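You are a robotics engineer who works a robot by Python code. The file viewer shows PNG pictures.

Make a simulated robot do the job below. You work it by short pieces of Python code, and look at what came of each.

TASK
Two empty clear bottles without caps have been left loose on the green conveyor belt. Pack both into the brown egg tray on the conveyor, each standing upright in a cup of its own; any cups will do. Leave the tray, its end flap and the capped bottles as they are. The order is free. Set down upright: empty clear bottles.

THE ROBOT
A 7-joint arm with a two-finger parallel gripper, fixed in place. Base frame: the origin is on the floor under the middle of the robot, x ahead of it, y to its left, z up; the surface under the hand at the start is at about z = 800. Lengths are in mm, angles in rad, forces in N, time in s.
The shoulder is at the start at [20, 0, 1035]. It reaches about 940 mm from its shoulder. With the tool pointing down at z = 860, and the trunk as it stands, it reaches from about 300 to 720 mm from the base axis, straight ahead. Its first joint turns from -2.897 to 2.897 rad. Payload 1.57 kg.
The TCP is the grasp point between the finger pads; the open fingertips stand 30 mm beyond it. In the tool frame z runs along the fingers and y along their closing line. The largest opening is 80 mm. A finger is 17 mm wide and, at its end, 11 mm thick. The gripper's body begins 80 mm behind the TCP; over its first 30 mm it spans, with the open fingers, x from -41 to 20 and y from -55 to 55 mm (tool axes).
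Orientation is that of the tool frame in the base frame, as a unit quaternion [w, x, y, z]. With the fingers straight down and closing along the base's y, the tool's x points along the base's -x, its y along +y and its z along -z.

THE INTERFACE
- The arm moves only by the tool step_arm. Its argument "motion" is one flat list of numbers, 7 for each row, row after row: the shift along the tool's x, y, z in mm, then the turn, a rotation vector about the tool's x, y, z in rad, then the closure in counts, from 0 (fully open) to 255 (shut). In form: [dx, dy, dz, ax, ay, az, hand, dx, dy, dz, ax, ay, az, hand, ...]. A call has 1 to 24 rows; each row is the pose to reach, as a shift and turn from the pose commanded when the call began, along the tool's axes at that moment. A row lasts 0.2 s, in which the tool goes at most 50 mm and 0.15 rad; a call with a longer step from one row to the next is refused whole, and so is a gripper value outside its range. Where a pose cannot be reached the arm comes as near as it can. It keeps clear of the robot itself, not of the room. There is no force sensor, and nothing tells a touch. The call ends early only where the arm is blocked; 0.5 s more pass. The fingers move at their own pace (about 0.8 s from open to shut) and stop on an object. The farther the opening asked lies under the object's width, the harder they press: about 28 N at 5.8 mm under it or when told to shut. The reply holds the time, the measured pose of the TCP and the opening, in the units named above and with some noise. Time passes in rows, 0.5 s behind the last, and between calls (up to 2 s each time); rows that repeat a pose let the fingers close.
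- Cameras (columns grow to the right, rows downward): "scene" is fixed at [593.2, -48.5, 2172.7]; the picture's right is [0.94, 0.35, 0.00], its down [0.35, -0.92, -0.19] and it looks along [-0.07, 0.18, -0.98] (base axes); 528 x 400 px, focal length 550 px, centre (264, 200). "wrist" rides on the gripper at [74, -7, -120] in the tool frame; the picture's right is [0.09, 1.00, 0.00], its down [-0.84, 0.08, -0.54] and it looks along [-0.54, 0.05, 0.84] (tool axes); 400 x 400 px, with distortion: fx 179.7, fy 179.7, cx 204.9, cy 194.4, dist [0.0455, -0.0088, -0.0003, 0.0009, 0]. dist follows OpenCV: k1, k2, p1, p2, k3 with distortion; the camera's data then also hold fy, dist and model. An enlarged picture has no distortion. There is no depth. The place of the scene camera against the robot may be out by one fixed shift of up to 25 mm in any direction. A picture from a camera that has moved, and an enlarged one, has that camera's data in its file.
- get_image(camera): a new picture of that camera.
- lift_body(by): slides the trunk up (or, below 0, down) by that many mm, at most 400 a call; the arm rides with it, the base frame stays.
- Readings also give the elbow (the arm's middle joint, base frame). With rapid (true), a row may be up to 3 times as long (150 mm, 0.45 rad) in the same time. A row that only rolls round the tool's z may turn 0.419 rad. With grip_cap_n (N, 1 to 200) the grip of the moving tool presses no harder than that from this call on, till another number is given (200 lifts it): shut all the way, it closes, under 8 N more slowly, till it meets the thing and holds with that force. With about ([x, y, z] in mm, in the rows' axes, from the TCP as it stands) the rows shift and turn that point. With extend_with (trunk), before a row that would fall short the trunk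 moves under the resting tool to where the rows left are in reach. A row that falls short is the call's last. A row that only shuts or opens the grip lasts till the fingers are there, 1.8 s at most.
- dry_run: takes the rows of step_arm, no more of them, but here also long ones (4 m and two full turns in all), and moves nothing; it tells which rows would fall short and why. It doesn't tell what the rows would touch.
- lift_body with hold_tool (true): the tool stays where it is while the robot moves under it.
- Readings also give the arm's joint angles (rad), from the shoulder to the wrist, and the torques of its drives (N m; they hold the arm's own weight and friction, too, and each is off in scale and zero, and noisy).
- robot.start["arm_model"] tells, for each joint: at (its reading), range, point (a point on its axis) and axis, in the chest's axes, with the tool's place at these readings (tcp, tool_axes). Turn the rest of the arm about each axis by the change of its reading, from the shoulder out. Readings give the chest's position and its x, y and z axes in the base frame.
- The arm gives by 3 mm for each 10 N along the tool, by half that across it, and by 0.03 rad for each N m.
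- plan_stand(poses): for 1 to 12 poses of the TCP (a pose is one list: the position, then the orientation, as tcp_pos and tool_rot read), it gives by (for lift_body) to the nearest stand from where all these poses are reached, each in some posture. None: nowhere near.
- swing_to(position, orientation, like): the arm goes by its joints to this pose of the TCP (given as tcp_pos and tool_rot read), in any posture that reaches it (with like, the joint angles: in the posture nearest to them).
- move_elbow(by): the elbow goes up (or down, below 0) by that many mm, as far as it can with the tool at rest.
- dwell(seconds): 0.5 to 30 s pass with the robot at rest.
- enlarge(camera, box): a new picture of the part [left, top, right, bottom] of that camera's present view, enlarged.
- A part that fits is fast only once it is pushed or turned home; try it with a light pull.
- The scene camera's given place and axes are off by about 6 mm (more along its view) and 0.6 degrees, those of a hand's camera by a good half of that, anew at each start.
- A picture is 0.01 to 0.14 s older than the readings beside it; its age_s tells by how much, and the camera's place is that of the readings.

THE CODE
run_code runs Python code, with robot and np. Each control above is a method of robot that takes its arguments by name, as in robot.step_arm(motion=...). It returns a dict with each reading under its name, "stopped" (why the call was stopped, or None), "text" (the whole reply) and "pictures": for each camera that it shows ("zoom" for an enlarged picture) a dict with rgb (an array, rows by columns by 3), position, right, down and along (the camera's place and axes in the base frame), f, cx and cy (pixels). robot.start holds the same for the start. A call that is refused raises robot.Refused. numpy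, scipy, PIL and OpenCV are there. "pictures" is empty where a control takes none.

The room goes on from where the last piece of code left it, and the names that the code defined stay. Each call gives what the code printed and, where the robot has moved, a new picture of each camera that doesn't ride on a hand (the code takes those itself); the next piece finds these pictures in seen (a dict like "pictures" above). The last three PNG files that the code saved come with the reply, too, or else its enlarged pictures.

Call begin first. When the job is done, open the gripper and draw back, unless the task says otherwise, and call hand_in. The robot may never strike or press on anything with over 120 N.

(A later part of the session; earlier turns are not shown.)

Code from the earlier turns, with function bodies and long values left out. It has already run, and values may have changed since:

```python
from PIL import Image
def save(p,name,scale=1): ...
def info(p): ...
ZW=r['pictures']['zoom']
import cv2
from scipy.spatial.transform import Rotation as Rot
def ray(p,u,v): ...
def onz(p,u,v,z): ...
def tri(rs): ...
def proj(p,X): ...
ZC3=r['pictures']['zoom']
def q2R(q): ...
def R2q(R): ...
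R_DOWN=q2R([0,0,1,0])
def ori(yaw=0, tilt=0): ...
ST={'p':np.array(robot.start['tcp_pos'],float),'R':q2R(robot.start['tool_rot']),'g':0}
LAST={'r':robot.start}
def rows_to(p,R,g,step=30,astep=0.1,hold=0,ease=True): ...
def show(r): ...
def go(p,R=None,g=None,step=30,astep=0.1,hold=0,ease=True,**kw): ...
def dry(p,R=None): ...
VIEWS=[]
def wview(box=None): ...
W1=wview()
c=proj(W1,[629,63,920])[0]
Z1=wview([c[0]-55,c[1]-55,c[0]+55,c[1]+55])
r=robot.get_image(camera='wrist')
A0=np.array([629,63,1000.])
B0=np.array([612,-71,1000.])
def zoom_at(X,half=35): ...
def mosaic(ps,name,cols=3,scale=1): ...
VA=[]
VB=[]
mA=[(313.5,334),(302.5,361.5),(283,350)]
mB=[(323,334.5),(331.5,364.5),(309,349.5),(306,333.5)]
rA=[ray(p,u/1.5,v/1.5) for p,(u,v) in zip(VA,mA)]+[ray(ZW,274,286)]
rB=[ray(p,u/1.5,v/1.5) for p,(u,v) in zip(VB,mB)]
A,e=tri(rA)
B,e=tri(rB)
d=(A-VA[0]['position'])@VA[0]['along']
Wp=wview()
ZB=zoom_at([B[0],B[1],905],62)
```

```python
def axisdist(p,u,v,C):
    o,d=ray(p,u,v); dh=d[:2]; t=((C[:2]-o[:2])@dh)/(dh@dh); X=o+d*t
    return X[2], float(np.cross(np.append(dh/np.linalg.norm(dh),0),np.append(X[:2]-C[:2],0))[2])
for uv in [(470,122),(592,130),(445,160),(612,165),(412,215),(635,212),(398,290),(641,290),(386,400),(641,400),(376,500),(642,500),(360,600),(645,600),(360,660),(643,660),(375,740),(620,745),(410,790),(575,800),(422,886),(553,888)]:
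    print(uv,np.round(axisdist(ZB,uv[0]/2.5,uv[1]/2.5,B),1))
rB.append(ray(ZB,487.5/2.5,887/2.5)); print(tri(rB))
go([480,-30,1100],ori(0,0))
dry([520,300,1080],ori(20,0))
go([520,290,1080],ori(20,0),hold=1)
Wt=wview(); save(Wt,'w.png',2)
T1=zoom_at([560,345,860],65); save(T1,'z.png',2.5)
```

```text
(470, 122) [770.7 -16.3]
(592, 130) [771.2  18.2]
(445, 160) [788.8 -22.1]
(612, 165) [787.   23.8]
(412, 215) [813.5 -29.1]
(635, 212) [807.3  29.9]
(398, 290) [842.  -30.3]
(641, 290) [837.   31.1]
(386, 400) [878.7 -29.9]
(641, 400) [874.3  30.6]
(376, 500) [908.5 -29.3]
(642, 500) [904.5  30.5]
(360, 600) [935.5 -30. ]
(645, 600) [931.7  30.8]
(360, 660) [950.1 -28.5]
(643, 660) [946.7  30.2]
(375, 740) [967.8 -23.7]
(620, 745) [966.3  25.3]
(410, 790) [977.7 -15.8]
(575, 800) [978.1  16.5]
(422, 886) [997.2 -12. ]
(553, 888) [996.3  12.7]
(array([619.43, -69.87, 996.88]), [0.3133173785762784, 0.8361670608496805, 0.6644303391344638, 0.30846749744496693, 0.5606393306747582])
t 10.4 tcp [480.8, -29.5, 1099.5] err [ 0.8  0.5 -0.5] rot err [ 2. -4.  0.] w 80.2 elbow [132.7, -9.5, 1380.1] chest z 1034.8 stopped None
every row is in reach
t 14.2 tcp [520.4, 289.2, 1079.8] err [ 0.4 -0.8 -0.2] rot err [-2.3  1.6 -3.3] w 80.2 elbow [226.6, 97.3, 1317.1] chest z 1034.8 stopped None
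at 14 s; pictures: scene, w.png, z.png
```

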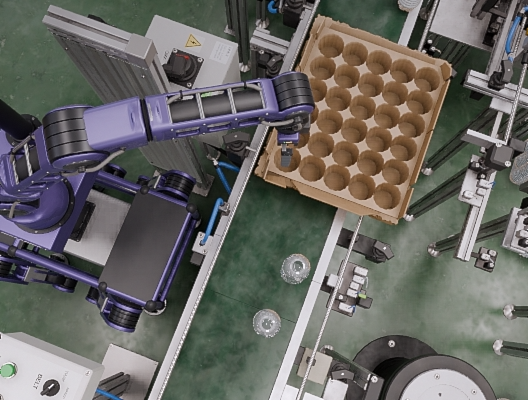

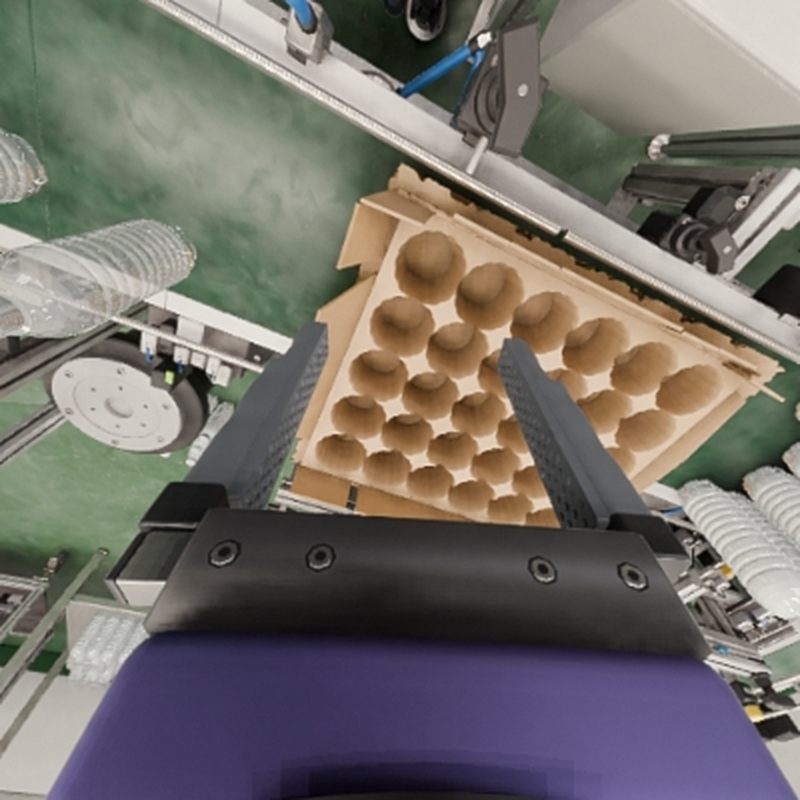

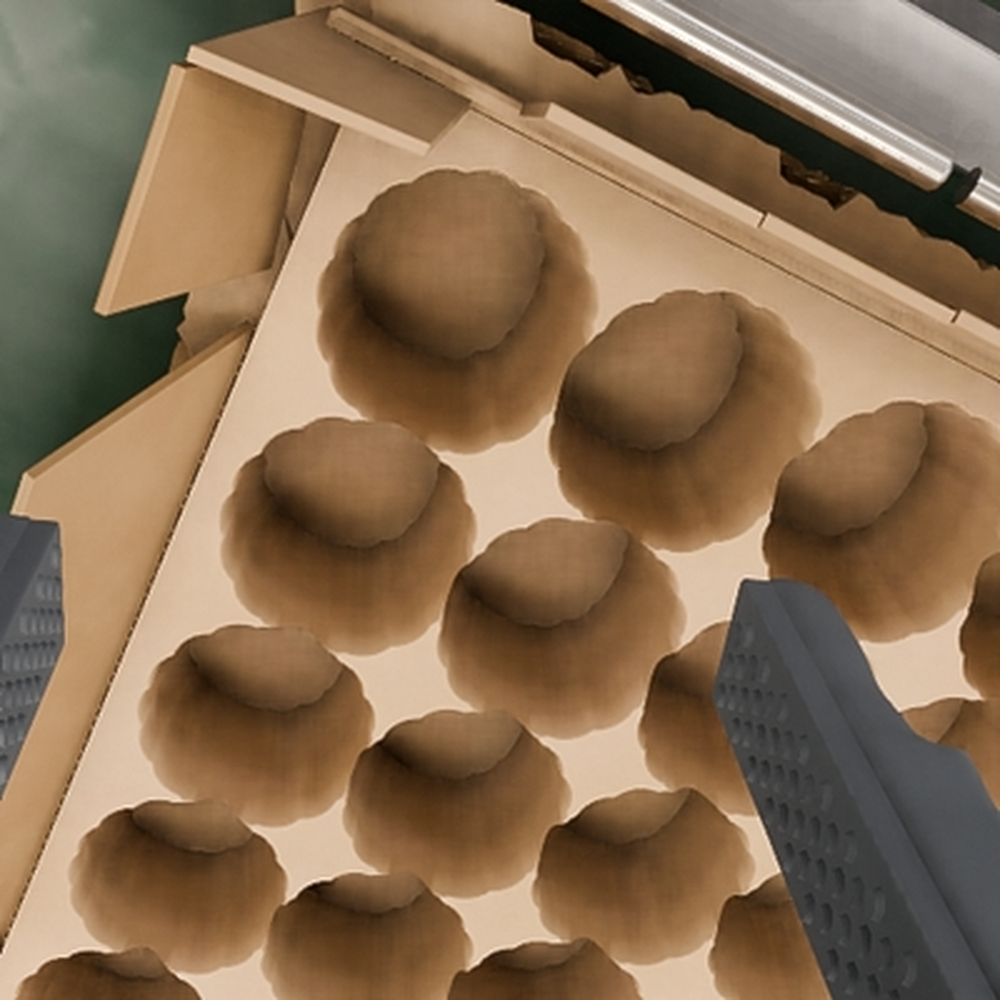

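```python
dry([570,325,1000],ori(20,0))
go([570,325,1000],ori(20,0),hold=1)
T2=zoom_at([555,345,855],80); save(T2,'t2.png',2.5)
dry([530,370,1000],ori(45,0))
go([530,370,1000],ori(45,0),hold=1)
T3=zoom_at([555,345,855],80); save(T3,'t3.png',2.5)
```

```text
every row is in reach
t 15.9 tcp [569.7, 324.7, 1000.8] err [-0.3 -0.3  0.8] rot err [-2.3  1.6  4.9] w 80.2 elbow [282.3, 131.4, 1250.9] chest z 1034.8 stopped None
every row is in reach
t 17.8 tcp [529.3, 369.5, 999.7] err [-0.7 -0.5 -0.3] rot err [-3.7 -1.5  0.5] w 80.2 elbow [260.1, 145.0, 1260.3] chest z 1034.8 stopped None
at 18 s; pictures: scene, t2.png, t3.png
```

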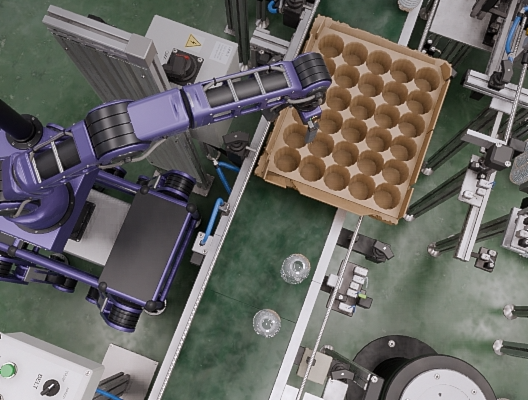

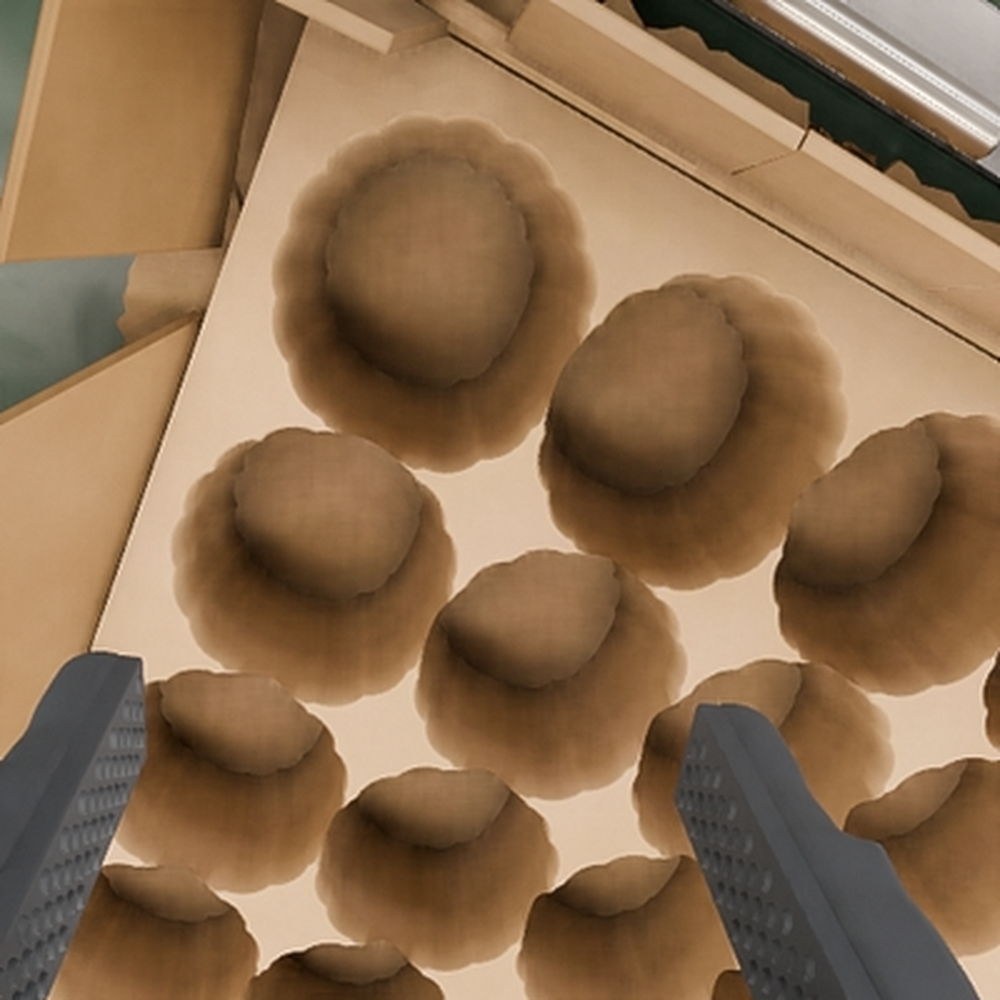

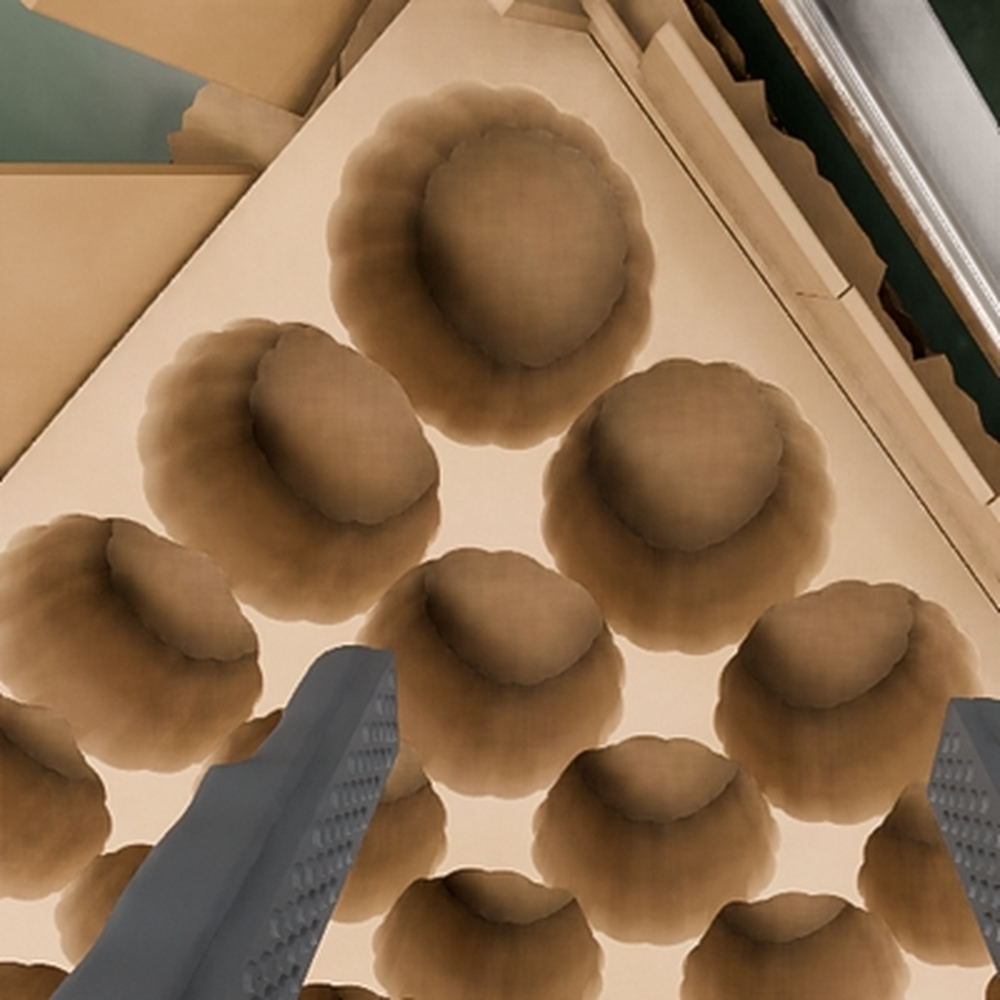

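```python
from scipy.optimize import least_squares
th=np.linspace(0,2*np.pi,181)
def circ(c,r): return np.stack([c[0]+r*np.cos(th),c[1]+r*np.sin(th),np.full_like(th,c[2])],1)
def bbox(p,c,r):
    uv=proj(p,circ(c,r)); return np.array([uv[:,0].min(),uv[:,1].min(),uv[:,0].max(),uv[:,1].max()])
N=np.nan
obs={'00':[(T1,[317,168,598,454]),(T2,[273,116,596,473]),(T3,[328,82,656,448])],
'10':[(T1,[220,418,476,655]),(T2,[172,427,456,705]),(T3,[137,318,440,623])],
'01':[(T1,[550,290,822,552]),(T2,[539,274,846,590]),(T3,[542,359,835,654])],
'11':[(T1,[440,518,686,739]),(T2,[416,549,686,799]),(T3,[N,548,625,797])],
'floor00':[(T1,[355,N,545,358]),(T2,[327,157,534,386]),(T3,[419,128,629,367])]}
CUP={}
for k,o in obs.items():
    f=lambda x:np.nan_to_num(np.concatenate([bbox(p,x[:3],x[3])*2.5-np.array(b) for p,b in o]))
    s=least_squares(f,[550,340,850,33]); CUP[k]=s.x; print(k,s.x,np.round(s.fun,1))
# flap corners
print('flap',tri([ray(T1,97/2.5,312/2.5),ray(T3,25/2.5,5/2.5)]), tri([ray(T1,428/2.5,152/2.5),ray(T2,387/2.5,51/2.5),ray(T3,502/2.5,13/2.5)]))
print('flap2',tri([ray(T1,22/2.5,475/2.5),ray(ZC3,490/2,738/2)]),tri([ray(T1,97/2.5,312/2.5),ray(ZC3,358/2,692/2)]))
def overlay(p,circles,name,scale=2.5):
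    im=cv2.resize(p['rgb'],None,fx=scale,fy=scale,interpolation=cv2.INTER_CUBIC).copy()
    for c,r,col in circles:
        uv=proj(p,circ(c,r))*scale
        cv2.polylines(im,[np.round(uv*8).astype(np.int32)],False,col,1,cv2.LINE_AA,3)
    Image.fromarray(im).save(name)
overlay(T2,[(v[:3],v[3],(0,0,255)) for v in CUP.values()],'o.png')
# bottle foot
overlay(ZB,[([B[0],B[1],z],r,c) for z,r,c in [(800,20,(255,0,0)),(790,20,(0,0,255)),(997,12.5,(255,0,0)),(820,30.3,(255,255,0))]],'o2.png')
```

```text
00 [525.82 312.81 856.27  33.93] [-4.6  1.3 -5.6  0.8  3.8 -2.5  2.1 -2.5  0.1  1.2  1.2  2.8]
10 [589.54 312.86 857.25  33.67] [-3.   0.5 -4.2  1.3  3.7 -2.3  3.1 -1.8 -0.5  0.8 -0.7  1.4]
01 [525.71 377.69 854.31  34.14] [-4.4 -1.2 -5.8 -0.3  3.4 -2.2  1.5 -2.   0.   3.   1.6  4. ]
11 [589.5  377.51 855.69  33.83] [-4.4 -0.3 -4.3 -0.9  3.4 -2.4  2.4 -2.2  0.   2.3 -0.2  3.9]
floor00 [524.91 313.06 801.13  25.99] [-3.6  0.  -4.9  0.9  3.8 -3.   3.  -0.3 -0.3  2.2 -0.1  0.4]
flap (array([549.7 , 236.62, 892.24]), [0.5092242975408452, 0.5092242975405964]) (array([491.48, 286.45, 892.42]), [1.8029032529685167, 1.1349793514320006, 0.6725452175337889])
flap2 (array([580.43, 233.1 , 914.21]), [2.029610909678144, 2.0296109096781474]) (array([543.82, 235.36, 903.26]), [2.7927388859098725, 2.7927388859097433])
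at 18 s; pictures: o.png, o2.png
```

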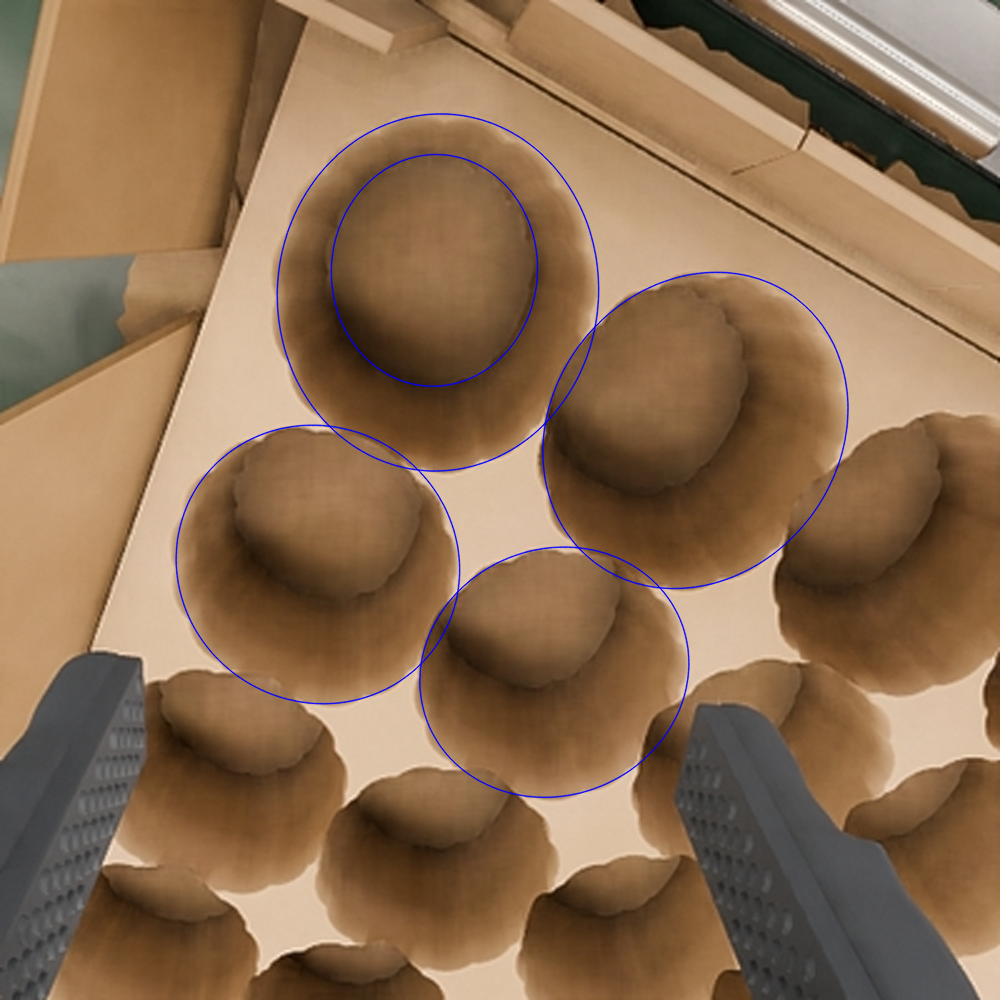

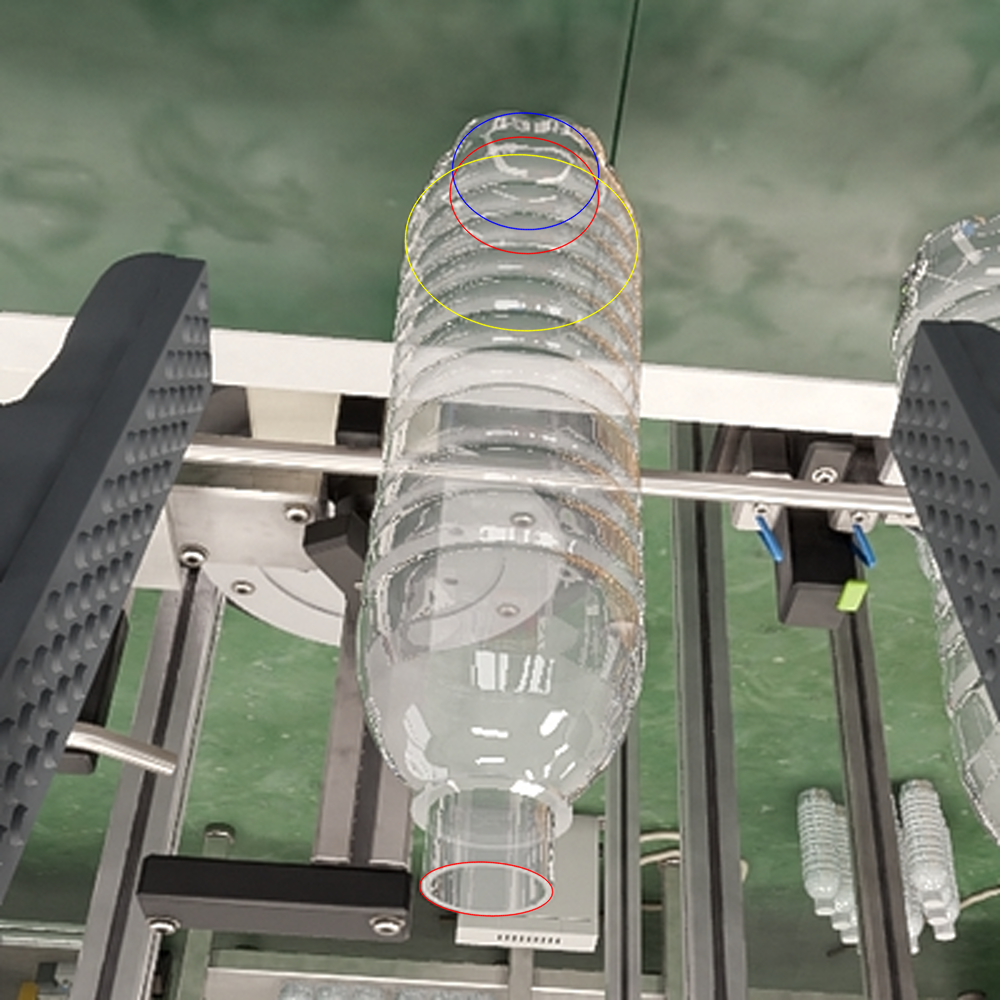

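```python
# belt height from its seam
for z in (790,795,800,805):
    print(z,[np.round(onz(p,u,v,z)[:2],1) for p,u,v in [(Z1,63/2,0),(Z1,82/2,325/2),(ZB,637/2.5,0),(ZB,613/2.5,165/2.5),(ZW,162,0),(ZW,170,92.5),(Wt,16,10),(Wt,18.5,125)]])
go([520,330,1085],ori(25,0))
dry([634.5,65,1065],ori(0,15))
go([590,130,1085],ori(0,15))
go([634.5,65,1050],ori(0,15),hold=1)
P=zoom_at([A[0],A[1],985],65)
def toolpts(p,X): return p['tp']+p['tR'].apply(np.array(X,float))
def draw(p,name,circles=(),segs=(),scale=2.5):
    im=cv2.resize(p['rgb'],None,fx=scale,fy=scale,interpolation=cv2.INTER_CUBIC).copy()
    for c,r,col in circles:
        uv=proj(p,circ(c,r))*scale
        cv2.polylines(im,[np.round(uv*8).astype(np.int32)],False,col,1,cv2.LINE_AA,3)
    for X,col in segs:
        uv=proj(p,X)*scale
        cv2.polylines(im,[np.round(uv*8).astype(np.int32)],False,col,1,cv2.LINE_AA,3)
    Image.fromarray(im).save(name)
def pads(p,w): return [(toolpts(p,[[8.5,s*w/2,-30],[8.5,s*w/2,30],[-8.5,s*w/2,30],[-8.5,s*w/2,-30]]),(255,0,0)) for s in(-1,1)]
draw(P,'o.png',[([A[0],A[1],997],12.6,(255,0,0)),([A[0],A[1],938],30.4,(0,0,255))],pads(P,80.2))
```

```text
790 [array([566.1, -48.3]), array([671.3, -47.8]), array([563.3, -46.9]), array([613.8, -46.3]), array([526.2, -47.9]), array([607.5, -47.2]), array([503.3, -49.3]), array([700.3, -61.1])]
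795 [array([565.2, -47.1]), array([669.2, -46.6]), array([560.1, -47.4]), array([609.8, -46.8]), array([524.9, -46.4]), array([605.2, -45.7]), array([502.6, -45.5]), array([697.3, -57.2])]
800 [array([564.3, -45.9]), array([667. , -45.4]), array([556.9, -47.9]), array([605.8, -47.3]), array([523.6, -45. ]), array([603. , -44.3]), array([502. , -41.8]), array([694.3, -53.3])]
805 [array([563.4, -44.7]), array([664.9, -44.2]), array([553.7, -48.4]), array([601.8, -47.9]), array([522.2, -43.6]), array([600.7, -42.9]), array([501.4, -38. ]), array([691.3, -49.4])]
t 19.6 tcp [519.7, 330.7, 1084.4] err [-0.3  0.7 -0.6] rot err [-1.5 -2.4  1.2] w 80.2 elbow [236.5, 120.3, 1298.4] chest z 1034.8 stopped None
every row is in reach
t 22.6 tcp [589.6, 129.5, 1084.8] err [-0.4 -0.5 -0.2] rot err [ 4.2  0.9 -1.5] w 80.2 elbow [194.6, 40.0, 1349.4] chest z 1034.8 stopped None
t 24.0 tcp [634.3, 64.6, 1049.8] err [-0.2 -0.4 -0.2] rot err [4.  1.2 0.5] w 80.2 elbow [233.8, 19.0, 1329.7] chest z 1034.8 stopped None
at 24 s; pictures: scene, o.png
```

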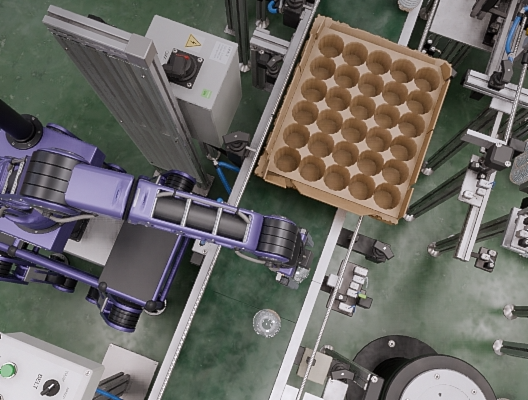

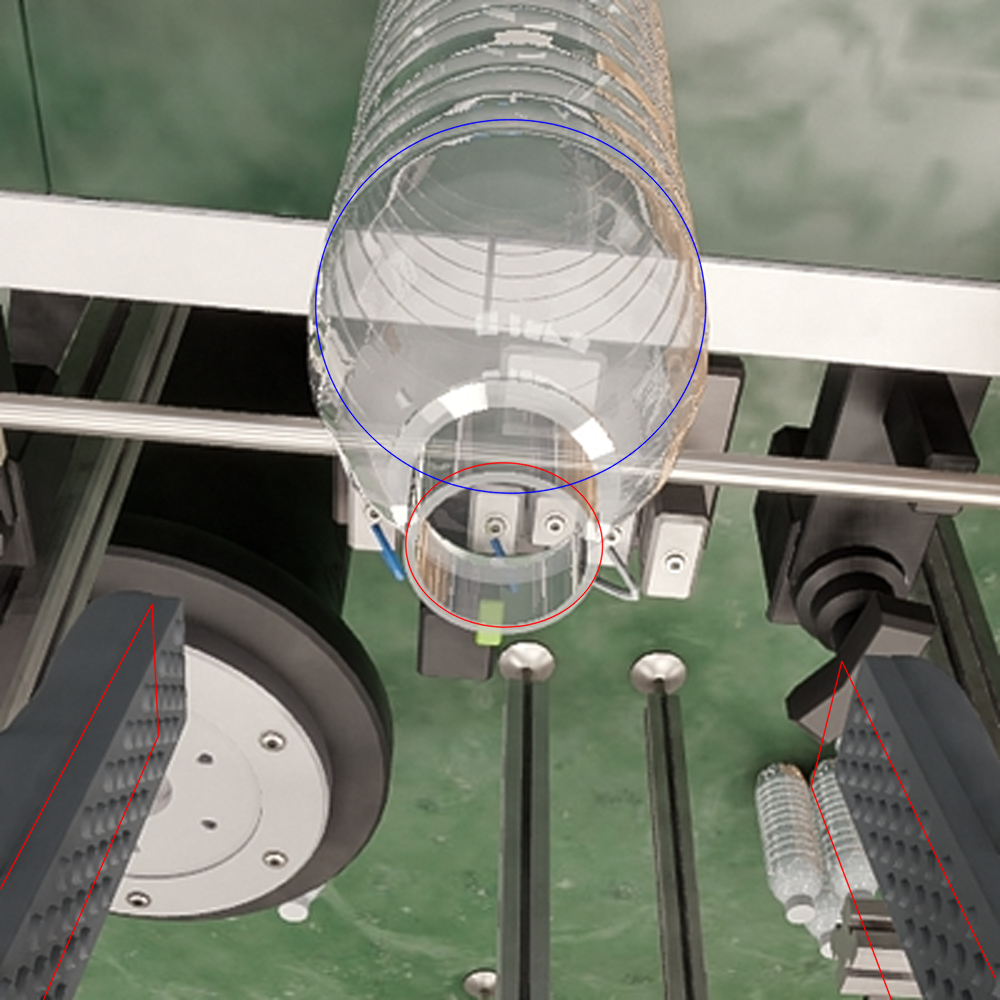

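```python
def fix(p,x=None):
    x=CAL if x is None else x
    q=dict(p); R=p['tR']; dR=R*Rot.from_rotvec(np.array(x[3:6])/1000)*R.inv()
    q['position']=np.array(p['position'])+R.apply(x[:3])
    for k in('right','down','along'): q[k]=dR.apply(np.array(p[k]))
    return q
ZW['tp']=np.array(robot.start['tcp_pos']); ZW['tR']=q2R(robot.start['tool_rot'])
oA=[(p,u/1.5,v/1.5) for p,(u,v) in zip(VA,mA)]+[(ZW,274,286),(P,502/2.5,552/2.5)]
oB=[(p,u/1.5,v/1.5) for p,(u,v) in zip(VB,mB)]+[(ZB,487.5/2.5,887/2.5)]
def cen(p,c,r):
    b=bbox(p,c,r); return np.array([b[0]+b[2],b[1]+b[3]])/2
def res(x):
    cal=x[:6]; a=np.array([x[6],x[7],x[10]]); b=np.array([x[8],x[9],x[10]]); x0,y0,zr,pitch,rr,zf,rf,fw,ft=x[11:20]
    out=list(cal[:3]/3)+list(cal[3:]/6)
    for C,o in((a,oA),(b,oB)):
        for p,u,v in o:
            q=fix(p,cal); d=(C-q['position'])@q['along']
            out+=list((cen(q,C,12.6)-[u,v])*d/q['f']/0.7)
    for k,o in obs.items():
        c=np.array([x0,y0,zf]) if k=='floor00' else np.array([x0+pitch*int(k[0]),y0+pitch*int(k[1]),zr])
        for p,bb in o:
            q=fix(p,cal); d=(c-q['position'])@q['along']
            out+=list(np.nan_to_num(bbox(q,c,rf if k=='floor00' else rr)-np.array(bb)/2.5)*d/q['f']/2.0)
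    q=fix(P,cal)
    X=toolpts(P,[[fw,-40.1,ft],[-fw,-40.1,ft],[fw,40.1,ft],[-fw,40.1,ft]])
    out+=list(((proj(q,X)-np.array([(181,599),(186,720),(868,657),(835,770)])/2.5)*165/q['f']/0.4).ravel())
    out+=[(ft-30)/1.5,(fw-8)/1]
    return np.array(out)
s=least_squares(res,[0,0,0,0,0,0,637,65,619,-70,997,525,313,856,65,33.8,801,26,8,30])
print(s.x, np.sqrt(np.mean(s.fun**2))); print(np.sqrt(np.diag(np.linalg.inv(s.jac.T@s.jac))))
CAL=s.x[:6]; XS=s.x
A=np.array([XS[6],XS[7],XS[10]]); B=np.array([XS[8],XS[9],XS[10]])
for z in (790,795,800,805):
    print(z,[np.round(onz(fix(p),u,v,z)[:2],1) for p,u,v in [(Z1,63/2,0),(Z1,82/2,325/2),(ZB,637/2.5,0),(ZB,613/2.5,165/2.5),(ZW,162,0),(ZW,170,92.5),(Wt,16,10)]])
draw(fix(P),'o.png',[(A,12.6,(255,0,0)),([A[0],A[1],938],30.4,(0,0,255))],pads(P,80.2))
```

```text
[ -0.26  -2.51  -1.03   1.69  -4.49   4.69 639.07  61.43 620.81 -73.34
 998.48 528.92 311.09 854.95  64.8   34.2  796.33  26.49   7.83  29.98] 0.3397268422669012
[0.64 0.63 1.31 3.31 3.36 2.25 0.59 0.48 0.6  0.49 1.27 1.08 0.74 5.16
 1.3  0.65 8.77 0.94 0.22 1.25]
790 [array([568.1, -52.3]), array([673.9, -52.4]), array([566.1, -50.2]), array([617.1, -49.9]), array([528.3, -52.2]), array([610.1, -52. ]), array([505.1, -52.8])]
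795 [array([567.2, -51.1]), array([671.7, -51.2]), array([562.8, -50.7]), array([613. , -50.4]), array([527. , -50.7]), array([607.8, -50.5]), array([504.4, -49. ])]
800 [array([566.2, -49.9]), array([669.6, -50. ]), array([559.6, -51.2]), array([609. , -50.9]), array([525.6, -49.3]), array([605.5, -49.1]), array([503.8, -45.3])]
805 [array([565.3, -48.7]), array([667.4, -48.8]), array([556.3, -51.7]), array([604.9, -51.4]), array([524.3, -47.9]), array([603.3, -47.6]), array([503.2, -41.5])]
at 24 s; pictures: o.png
```

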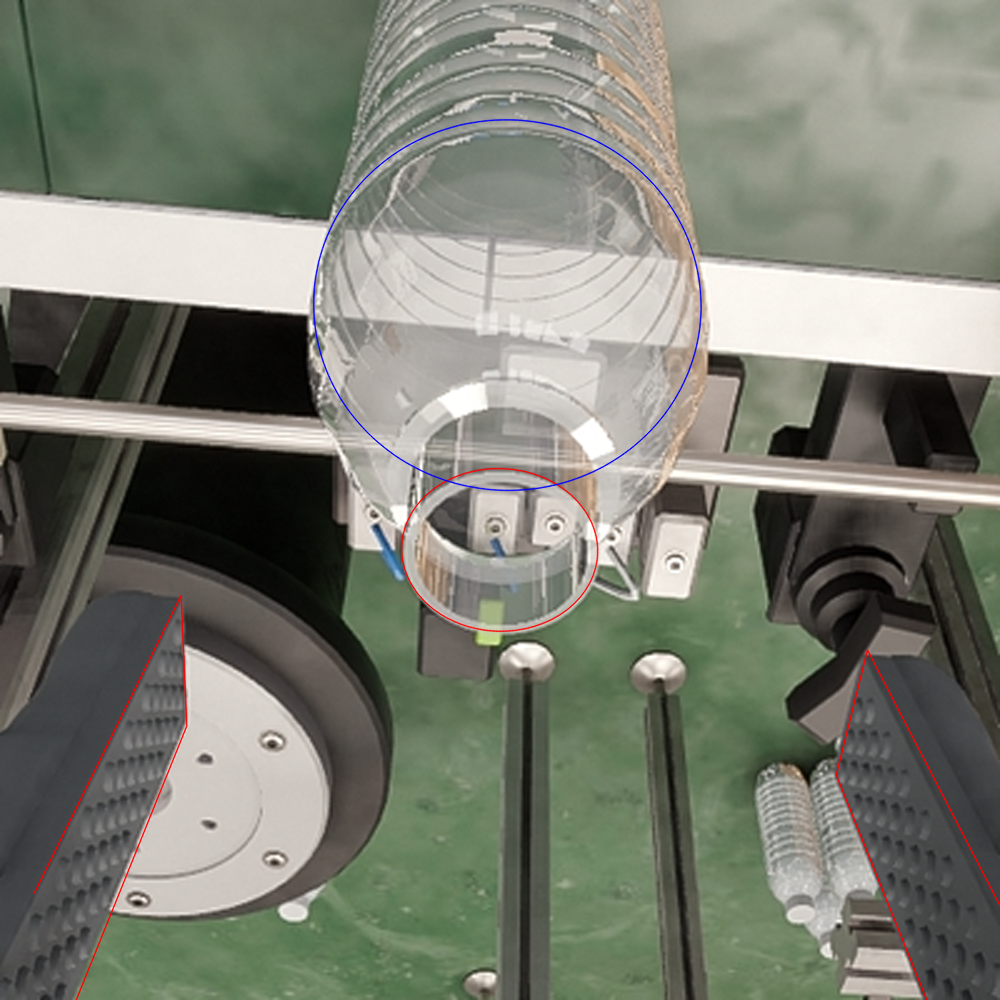

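```python
go([A[0]-3,A[1]+0.3,1030],hold=0)
go([A[0]-3,A[1]+0.3,985],step=15,hold=1)
P=wview([110,110,300,300]); draw(fix(P),'o1.png',[(A,12.6,(255,0,0)),([A[0],A[1],938],30.4,(0,0,255))],pads(P,80.2),2)
go([A[0]-3,A[1]+0.3,935],step=15,hold=1)
P=wview([110,90,300,280]); draw(fix(P),'o2.png',[(A,12.6,(255,0,0)),([A[0],A[1],938],30.4,(0,0,255)),([A[0],A[1],910],30.4,(0,0,255))],pads(P,80.2),2)
Wg=wview(); save(Wg,'w.png',2); print(LAST['r']['text'])
```

```text
t 24.6 tcp [635.1, 62.0, 1028.4] err [-0.97  0.27 -1.6 ] rot err [4.  0.9 0.5] w 80.2 elbow [233.3, 19.6, 1323.8] chest z 1034.8 stopped None
t 26.1 tcp [637.2, 60.9, 984.6] err [ 1.13 -0.83 -0.4 ] rot err [4.  0.9 0.5] w 80.2 elbow [248.1, 18.2, 1312.7] chest z 1034.8 stopped None
t 27.8 tcp [637.6, 62.9, 934.4] err [ 1.53  1.17 -0.6 ] rot err [4.  1.2 0.5] w 80.2 elbow [261.7, 22.5, 1304.5] chest z 1034.8 stopped None
clock: 27.8
tcp_pos: [637.6, 62.9, 934.4]
tool_rot: [0.13, 0.0, 0.992, 0.002]
width: 80.2
joint angles: [-0.087, 0.641, 0.033, 1.475, -0.065, 0.77, 0.152]
joint torques: [0.54, -19.6, -0.37, -7.52, 0.05, -0.31, -0.01]
elbow: [261.7, 22.5, 1304.5]
joints allow a turn about the tool's z of: [3.491, -3.665]
trunk travel left (down, up): [-50.0, 65.0]
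chest position: [-0.0, -0.2, 1034.8]
chest axes: [[1.0, 0.0, -0.0001], [0.0, 1.0, 0.0], [0.0001, 0.0, 1.0]]
at 28 s; pictures: scene, o1.png, o2.png, w.png
```

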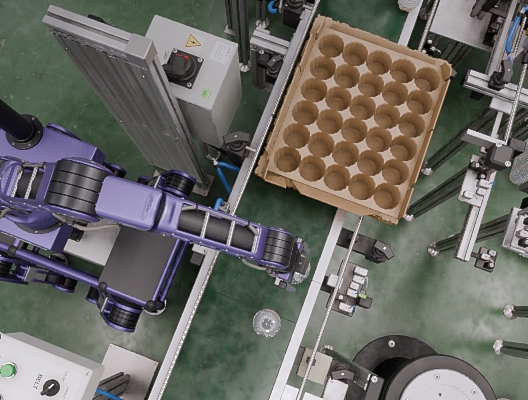

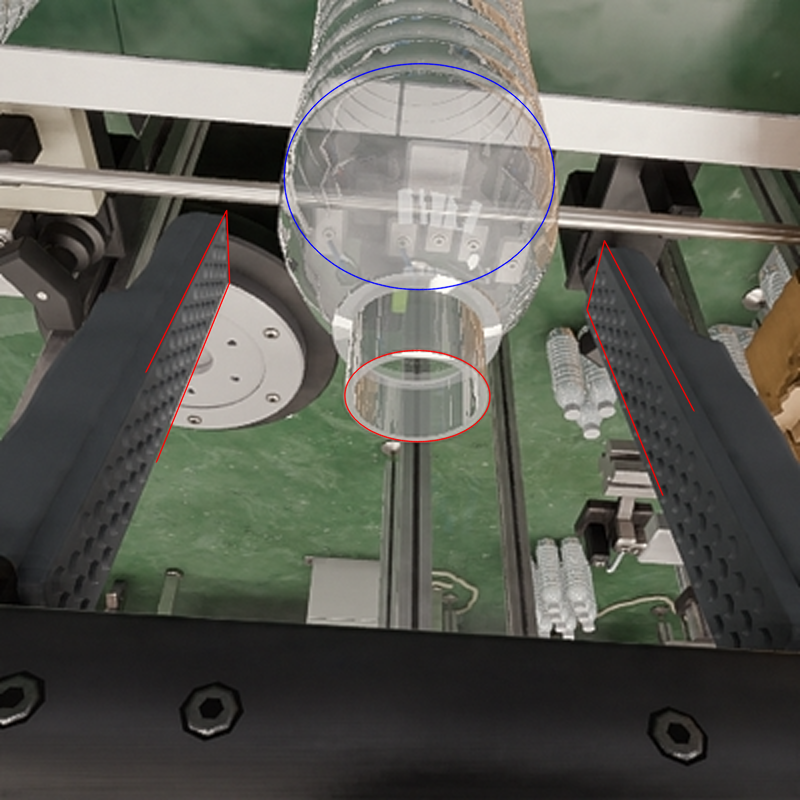

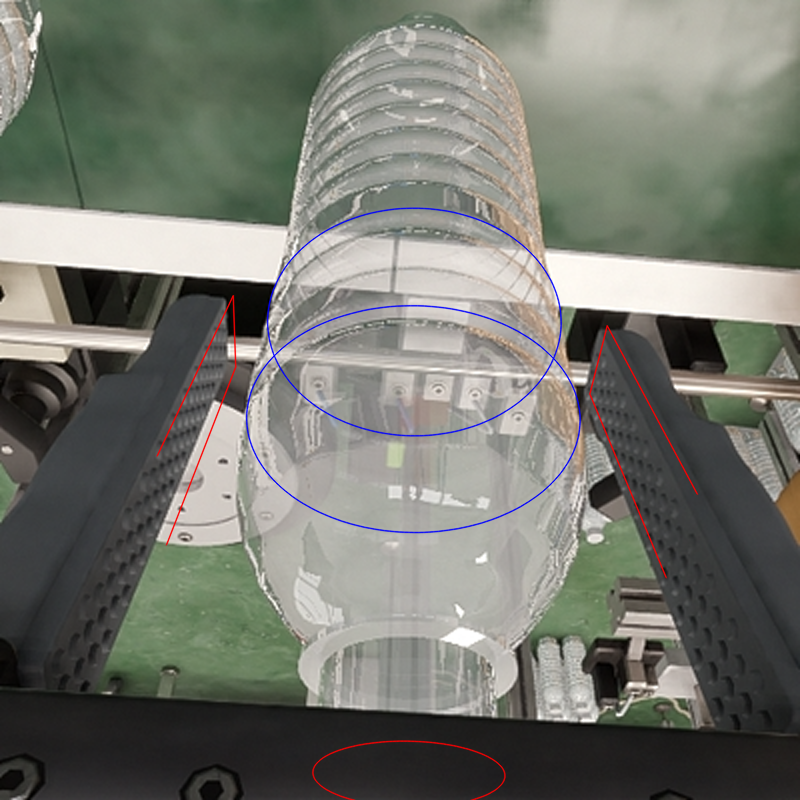

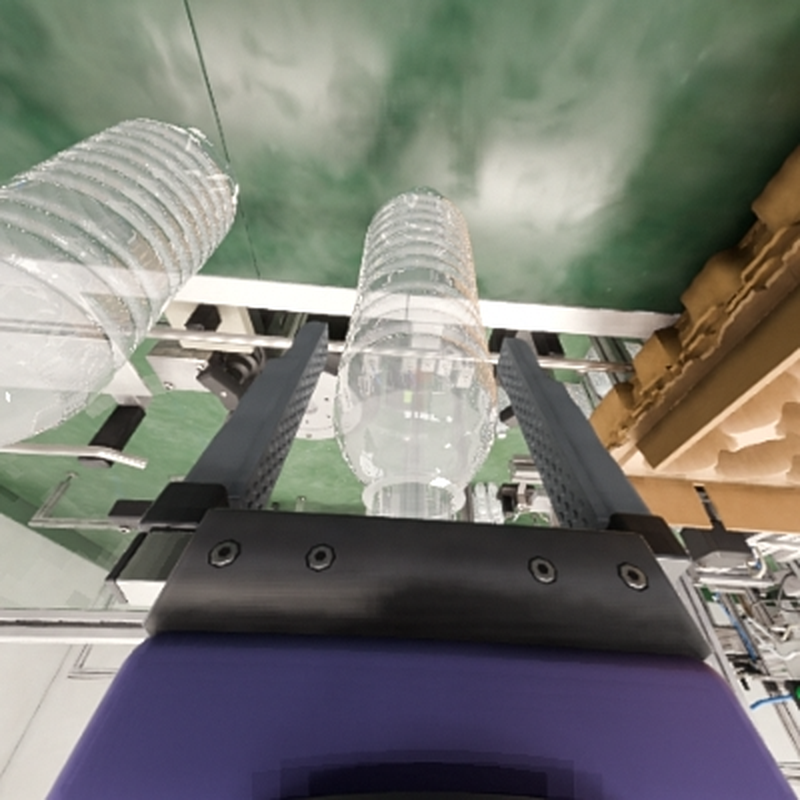

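```python
seen_=set(); L=[]
for p in VIEWS:
    k=tuple(p['tp'])
    if k in seen_: continue
    seen_.add(k); L.append(p['tR'].inv().apply(p['position']-p['tp']))
L=np.array(L); print(L.mean(0),L.std(0)); CAMT=L.mean(0)
go(ST['p'],g=35,hold=1,grip_cap_n=7)
go(ST['p'],g=255,hold=5,grip_cap_n=7)
G0=wview([110,80,300,270]); save(G0,'g0.png',2)
go(ST['p']+[0,0,25],step=10,hold=1)
G1=wview([110,80,300,270]); save(G1,'g1.png',2)
```

```text
[  73.68   -6.72 -120.11] [0.84 0.72 0.91]
t 29.5 tcp [637.5, 62.8, 934.4] err [ 1.43  1.07 -0.6 ] rot err [4.  1.2 0.5] w 71.1 elbow [261.7, 22.5, 1304.5] chest z 1034.8 stopped None
t 31.7 tcp [637.5, 62.7, 934.5] err [ 1.43  0.97 -0.5 ] rot err [4.  1.2 0.5] w 59.5 elbow [261.7, 22.5, 1304.5] chest z 1034.8 stopped None
t 33.1 tcp [637.7, 63.3, 960.4] err [1.63 1.57 0.4 ] rot err [4.  0.9 0.5] w 59.5 elbow [254.5, 20.8, 1310.0] chest z 1034.8 stopped None
at 33 s; pictures: scene, g0.png, g1.png
```

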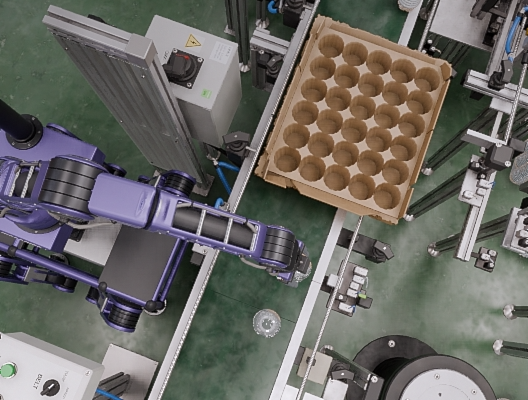

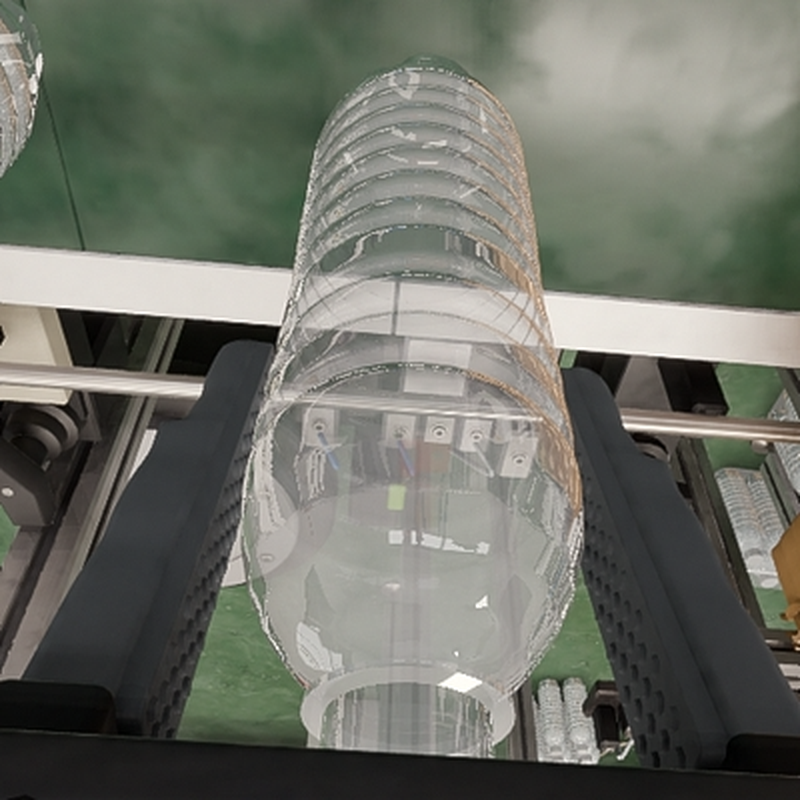

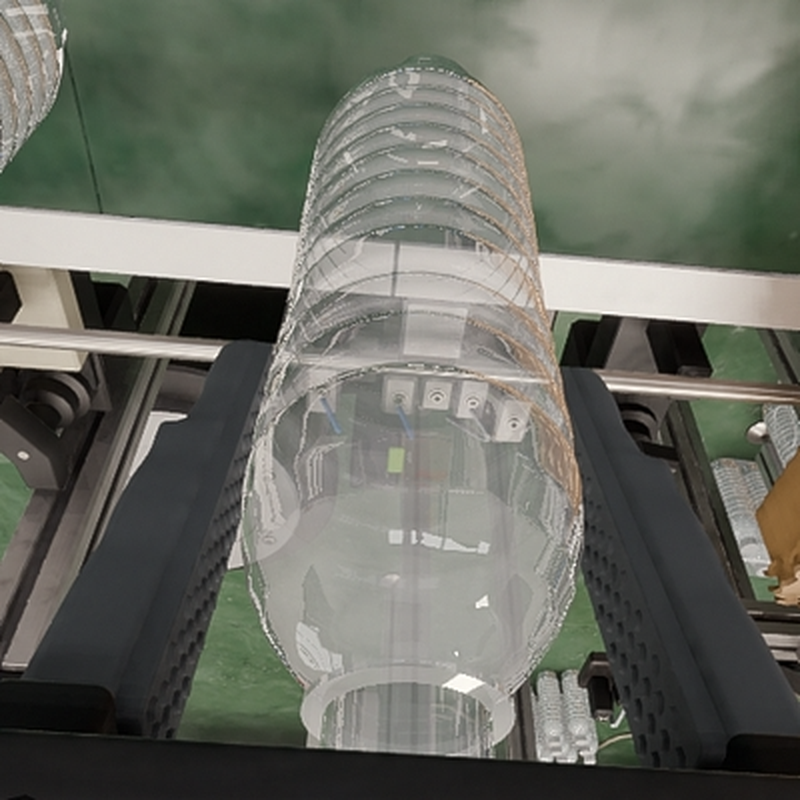

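```python
def camR(q): 
    M=np.stack([q['right'],q['down'],q['along']],1); return Rot.from_matrix(M)
def hold_model(G,C):
    q=fix(G); R=camR(q)
    return [R.inv().apply(np.array([C[0],C[1],z])-q['position']) for z in (798.5,998.5)]
def held(p,H):
    q=fix(p); R=camR(q); return [q['position']+R.apply(h) for h in H]
def camtcp(p): return p['position']-p['tR'].apply(CAMT)
HA=hold_model(G0,A); print(camtcp(G0),camtcp(G1),held(G1,HA))
C01=np.array([XS[11],XS[12]+XS[14],XS[13]]); C10=np.array([XS[11]+XS[14],XS[12],XS[13]]); print(C01,C10)
go([630,62,1085])
f=np.array([np.cos(np.radians(20)),np.sin(np.radians(20)),0])
tgt=np.array([C01[0],C01[1],1085])-3*f
dry(tgt,ori(20,15))
go(tgt,ori(20,15),hold=1)
P=wview([110,80,300,270]); h=held(P,HA); print(h,camtcp(P))
cups=[([XS[11]+XS[14]*i,XS[12]+XS[14]*j,XS[13]],XS[15],(0,0,255)) for i in range(2) for j in range(3)]
draw(fix(P),'o.png',cups+[(h[0]+[0,0,28],30.3,(255,0,0))])
```

```text
[636.74  61.86 935.06] [635.16  62.56 960.19] [array([637.55,  61.97, 823.63]), array([ 637.48,   62.1 , 1023.63])]
[528.92 375.89 854.95] [593.72 311.09 854.95]
t 35.2 tcp [631.4, 62.9, 1084.7] err [ 1.4  0.9 -0.3] rot err [ 2.2  1.2 -1.7] w 43.1 elbow [225.8, 20.8, 1333.6] chest z 1034.8 stopped None
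every row is in reach
t 39.3 tcp [526.2, 374.4, 1084.7] err [ 0.1  -0.47 -0.3 ] rot err [-5.2  2.4 -5.1] w 0.0 elbow [207.0, 127.2, 1322.4] chest z 1034.8 stopped None
[array([528.9 , 374.59, 948.43]), array([ 528.67,  376.45, 1148.42])] [ 526.47  375.21 1084.92]
at 39 s; pictures: scene, o.png
```

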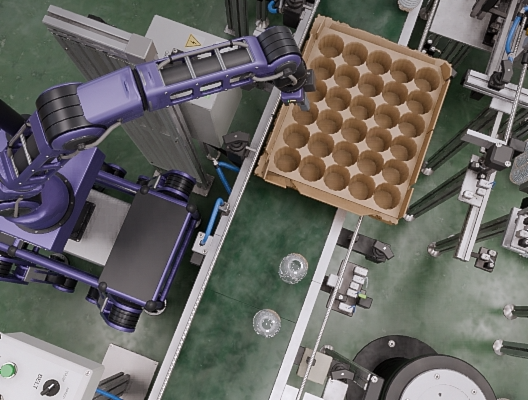

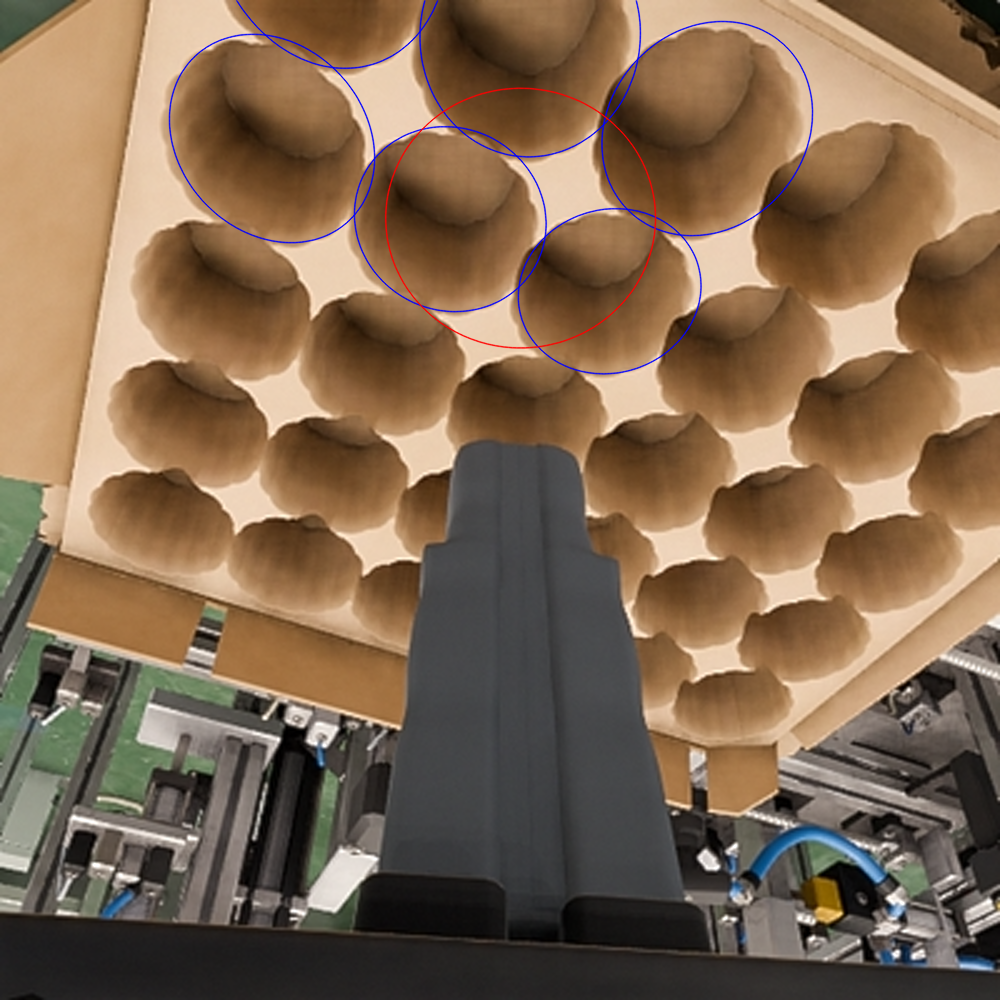

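```python
print(LAST['r']['text'])
go(ST['p'],g=0,hold=2,grip_cap_n=200)
r=robot.enlarge(camera='scene',box=[235,245,335,345]); Zb=r['pictures']['zoom']; save(Zb,'z.png',2)
go([545,65,1085],ori(0,15),hold=1)
VA2=[zoom_at(A)]
S1=zoom_at([A[0],A[1],905],60); save(S1,'s1.png',2.5)
go([630,65,1060],ori(0,15),hold=1); VA2.append(zoom_at(A))
go([640,-30,1070],ori(0,5),hold=1); VA2.append(zoom_at(A)); VA2.append(zoom_at(B))
mosaic(VA2,'a.png',2,1.5)
```

```text
clock: 39.3
tcp_pos: [526.2, 374.4, 1084.7]
tool_rot: [0.127, -0.17, 0.977, 0.02]
width: 0.0
joint angles: [-0.571, 0.571, 0.164, 1.154, -0.194, 1.185, 0.403]
joint torques: [0.41, -19.85, 0.15, -7.81, -0.03, -0.34, 0.07]
elbow: [207.0, 127.2, 1322.4]
joints allow a turn about the tool's z of: [2.793, -3.665]
trunk travel left (down, up): [-50.0, 65.0]
chest position: [-0.1, -0.2, 1034.8]
chest axes: [[1.0, 0.0, 0.0], [0.0, 1.0, 0.0], [0.0, 0.0, 1.0]]
t 40.7 tcp [526.2, 374.2, 1084.6] err [ 0.1  -0.67 -0.4 ] rot err [-4.2  2.3  3.4] w 80.1 elbow [207.0, 127.2, 1322.4] chest z 1034.8 stopped None
t 44.7 tcp [545.8, 64.4, 1085.7] err [ 0.8 -0.6  0.7] rot err [1.5 1.2 4.2] w 80.1 elbow [145.8, 16.3, 1370.6] chest z 1034.8 stopped None
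t 46.2 tcp [632.3, 63.2, 1059.3] err [ 2.3 -1.8 -0.7] rot err [1.5 1.2 4.2] w 80.1 elbow [227.5, 23.0, 1329.7] chest z 1034.8 stopped None
t 47.9 tcp [639.9, -28.1, 1070.1] err [-0.1  1.9  0.1] rot err [ 1.8 -0.8  4.1] w 80.1 elbow [271.0, -13.3, 1296.4] chest z 1034.8 stopped None
at 48 s; pictures: scene, z.png, s1.png, a.png
```

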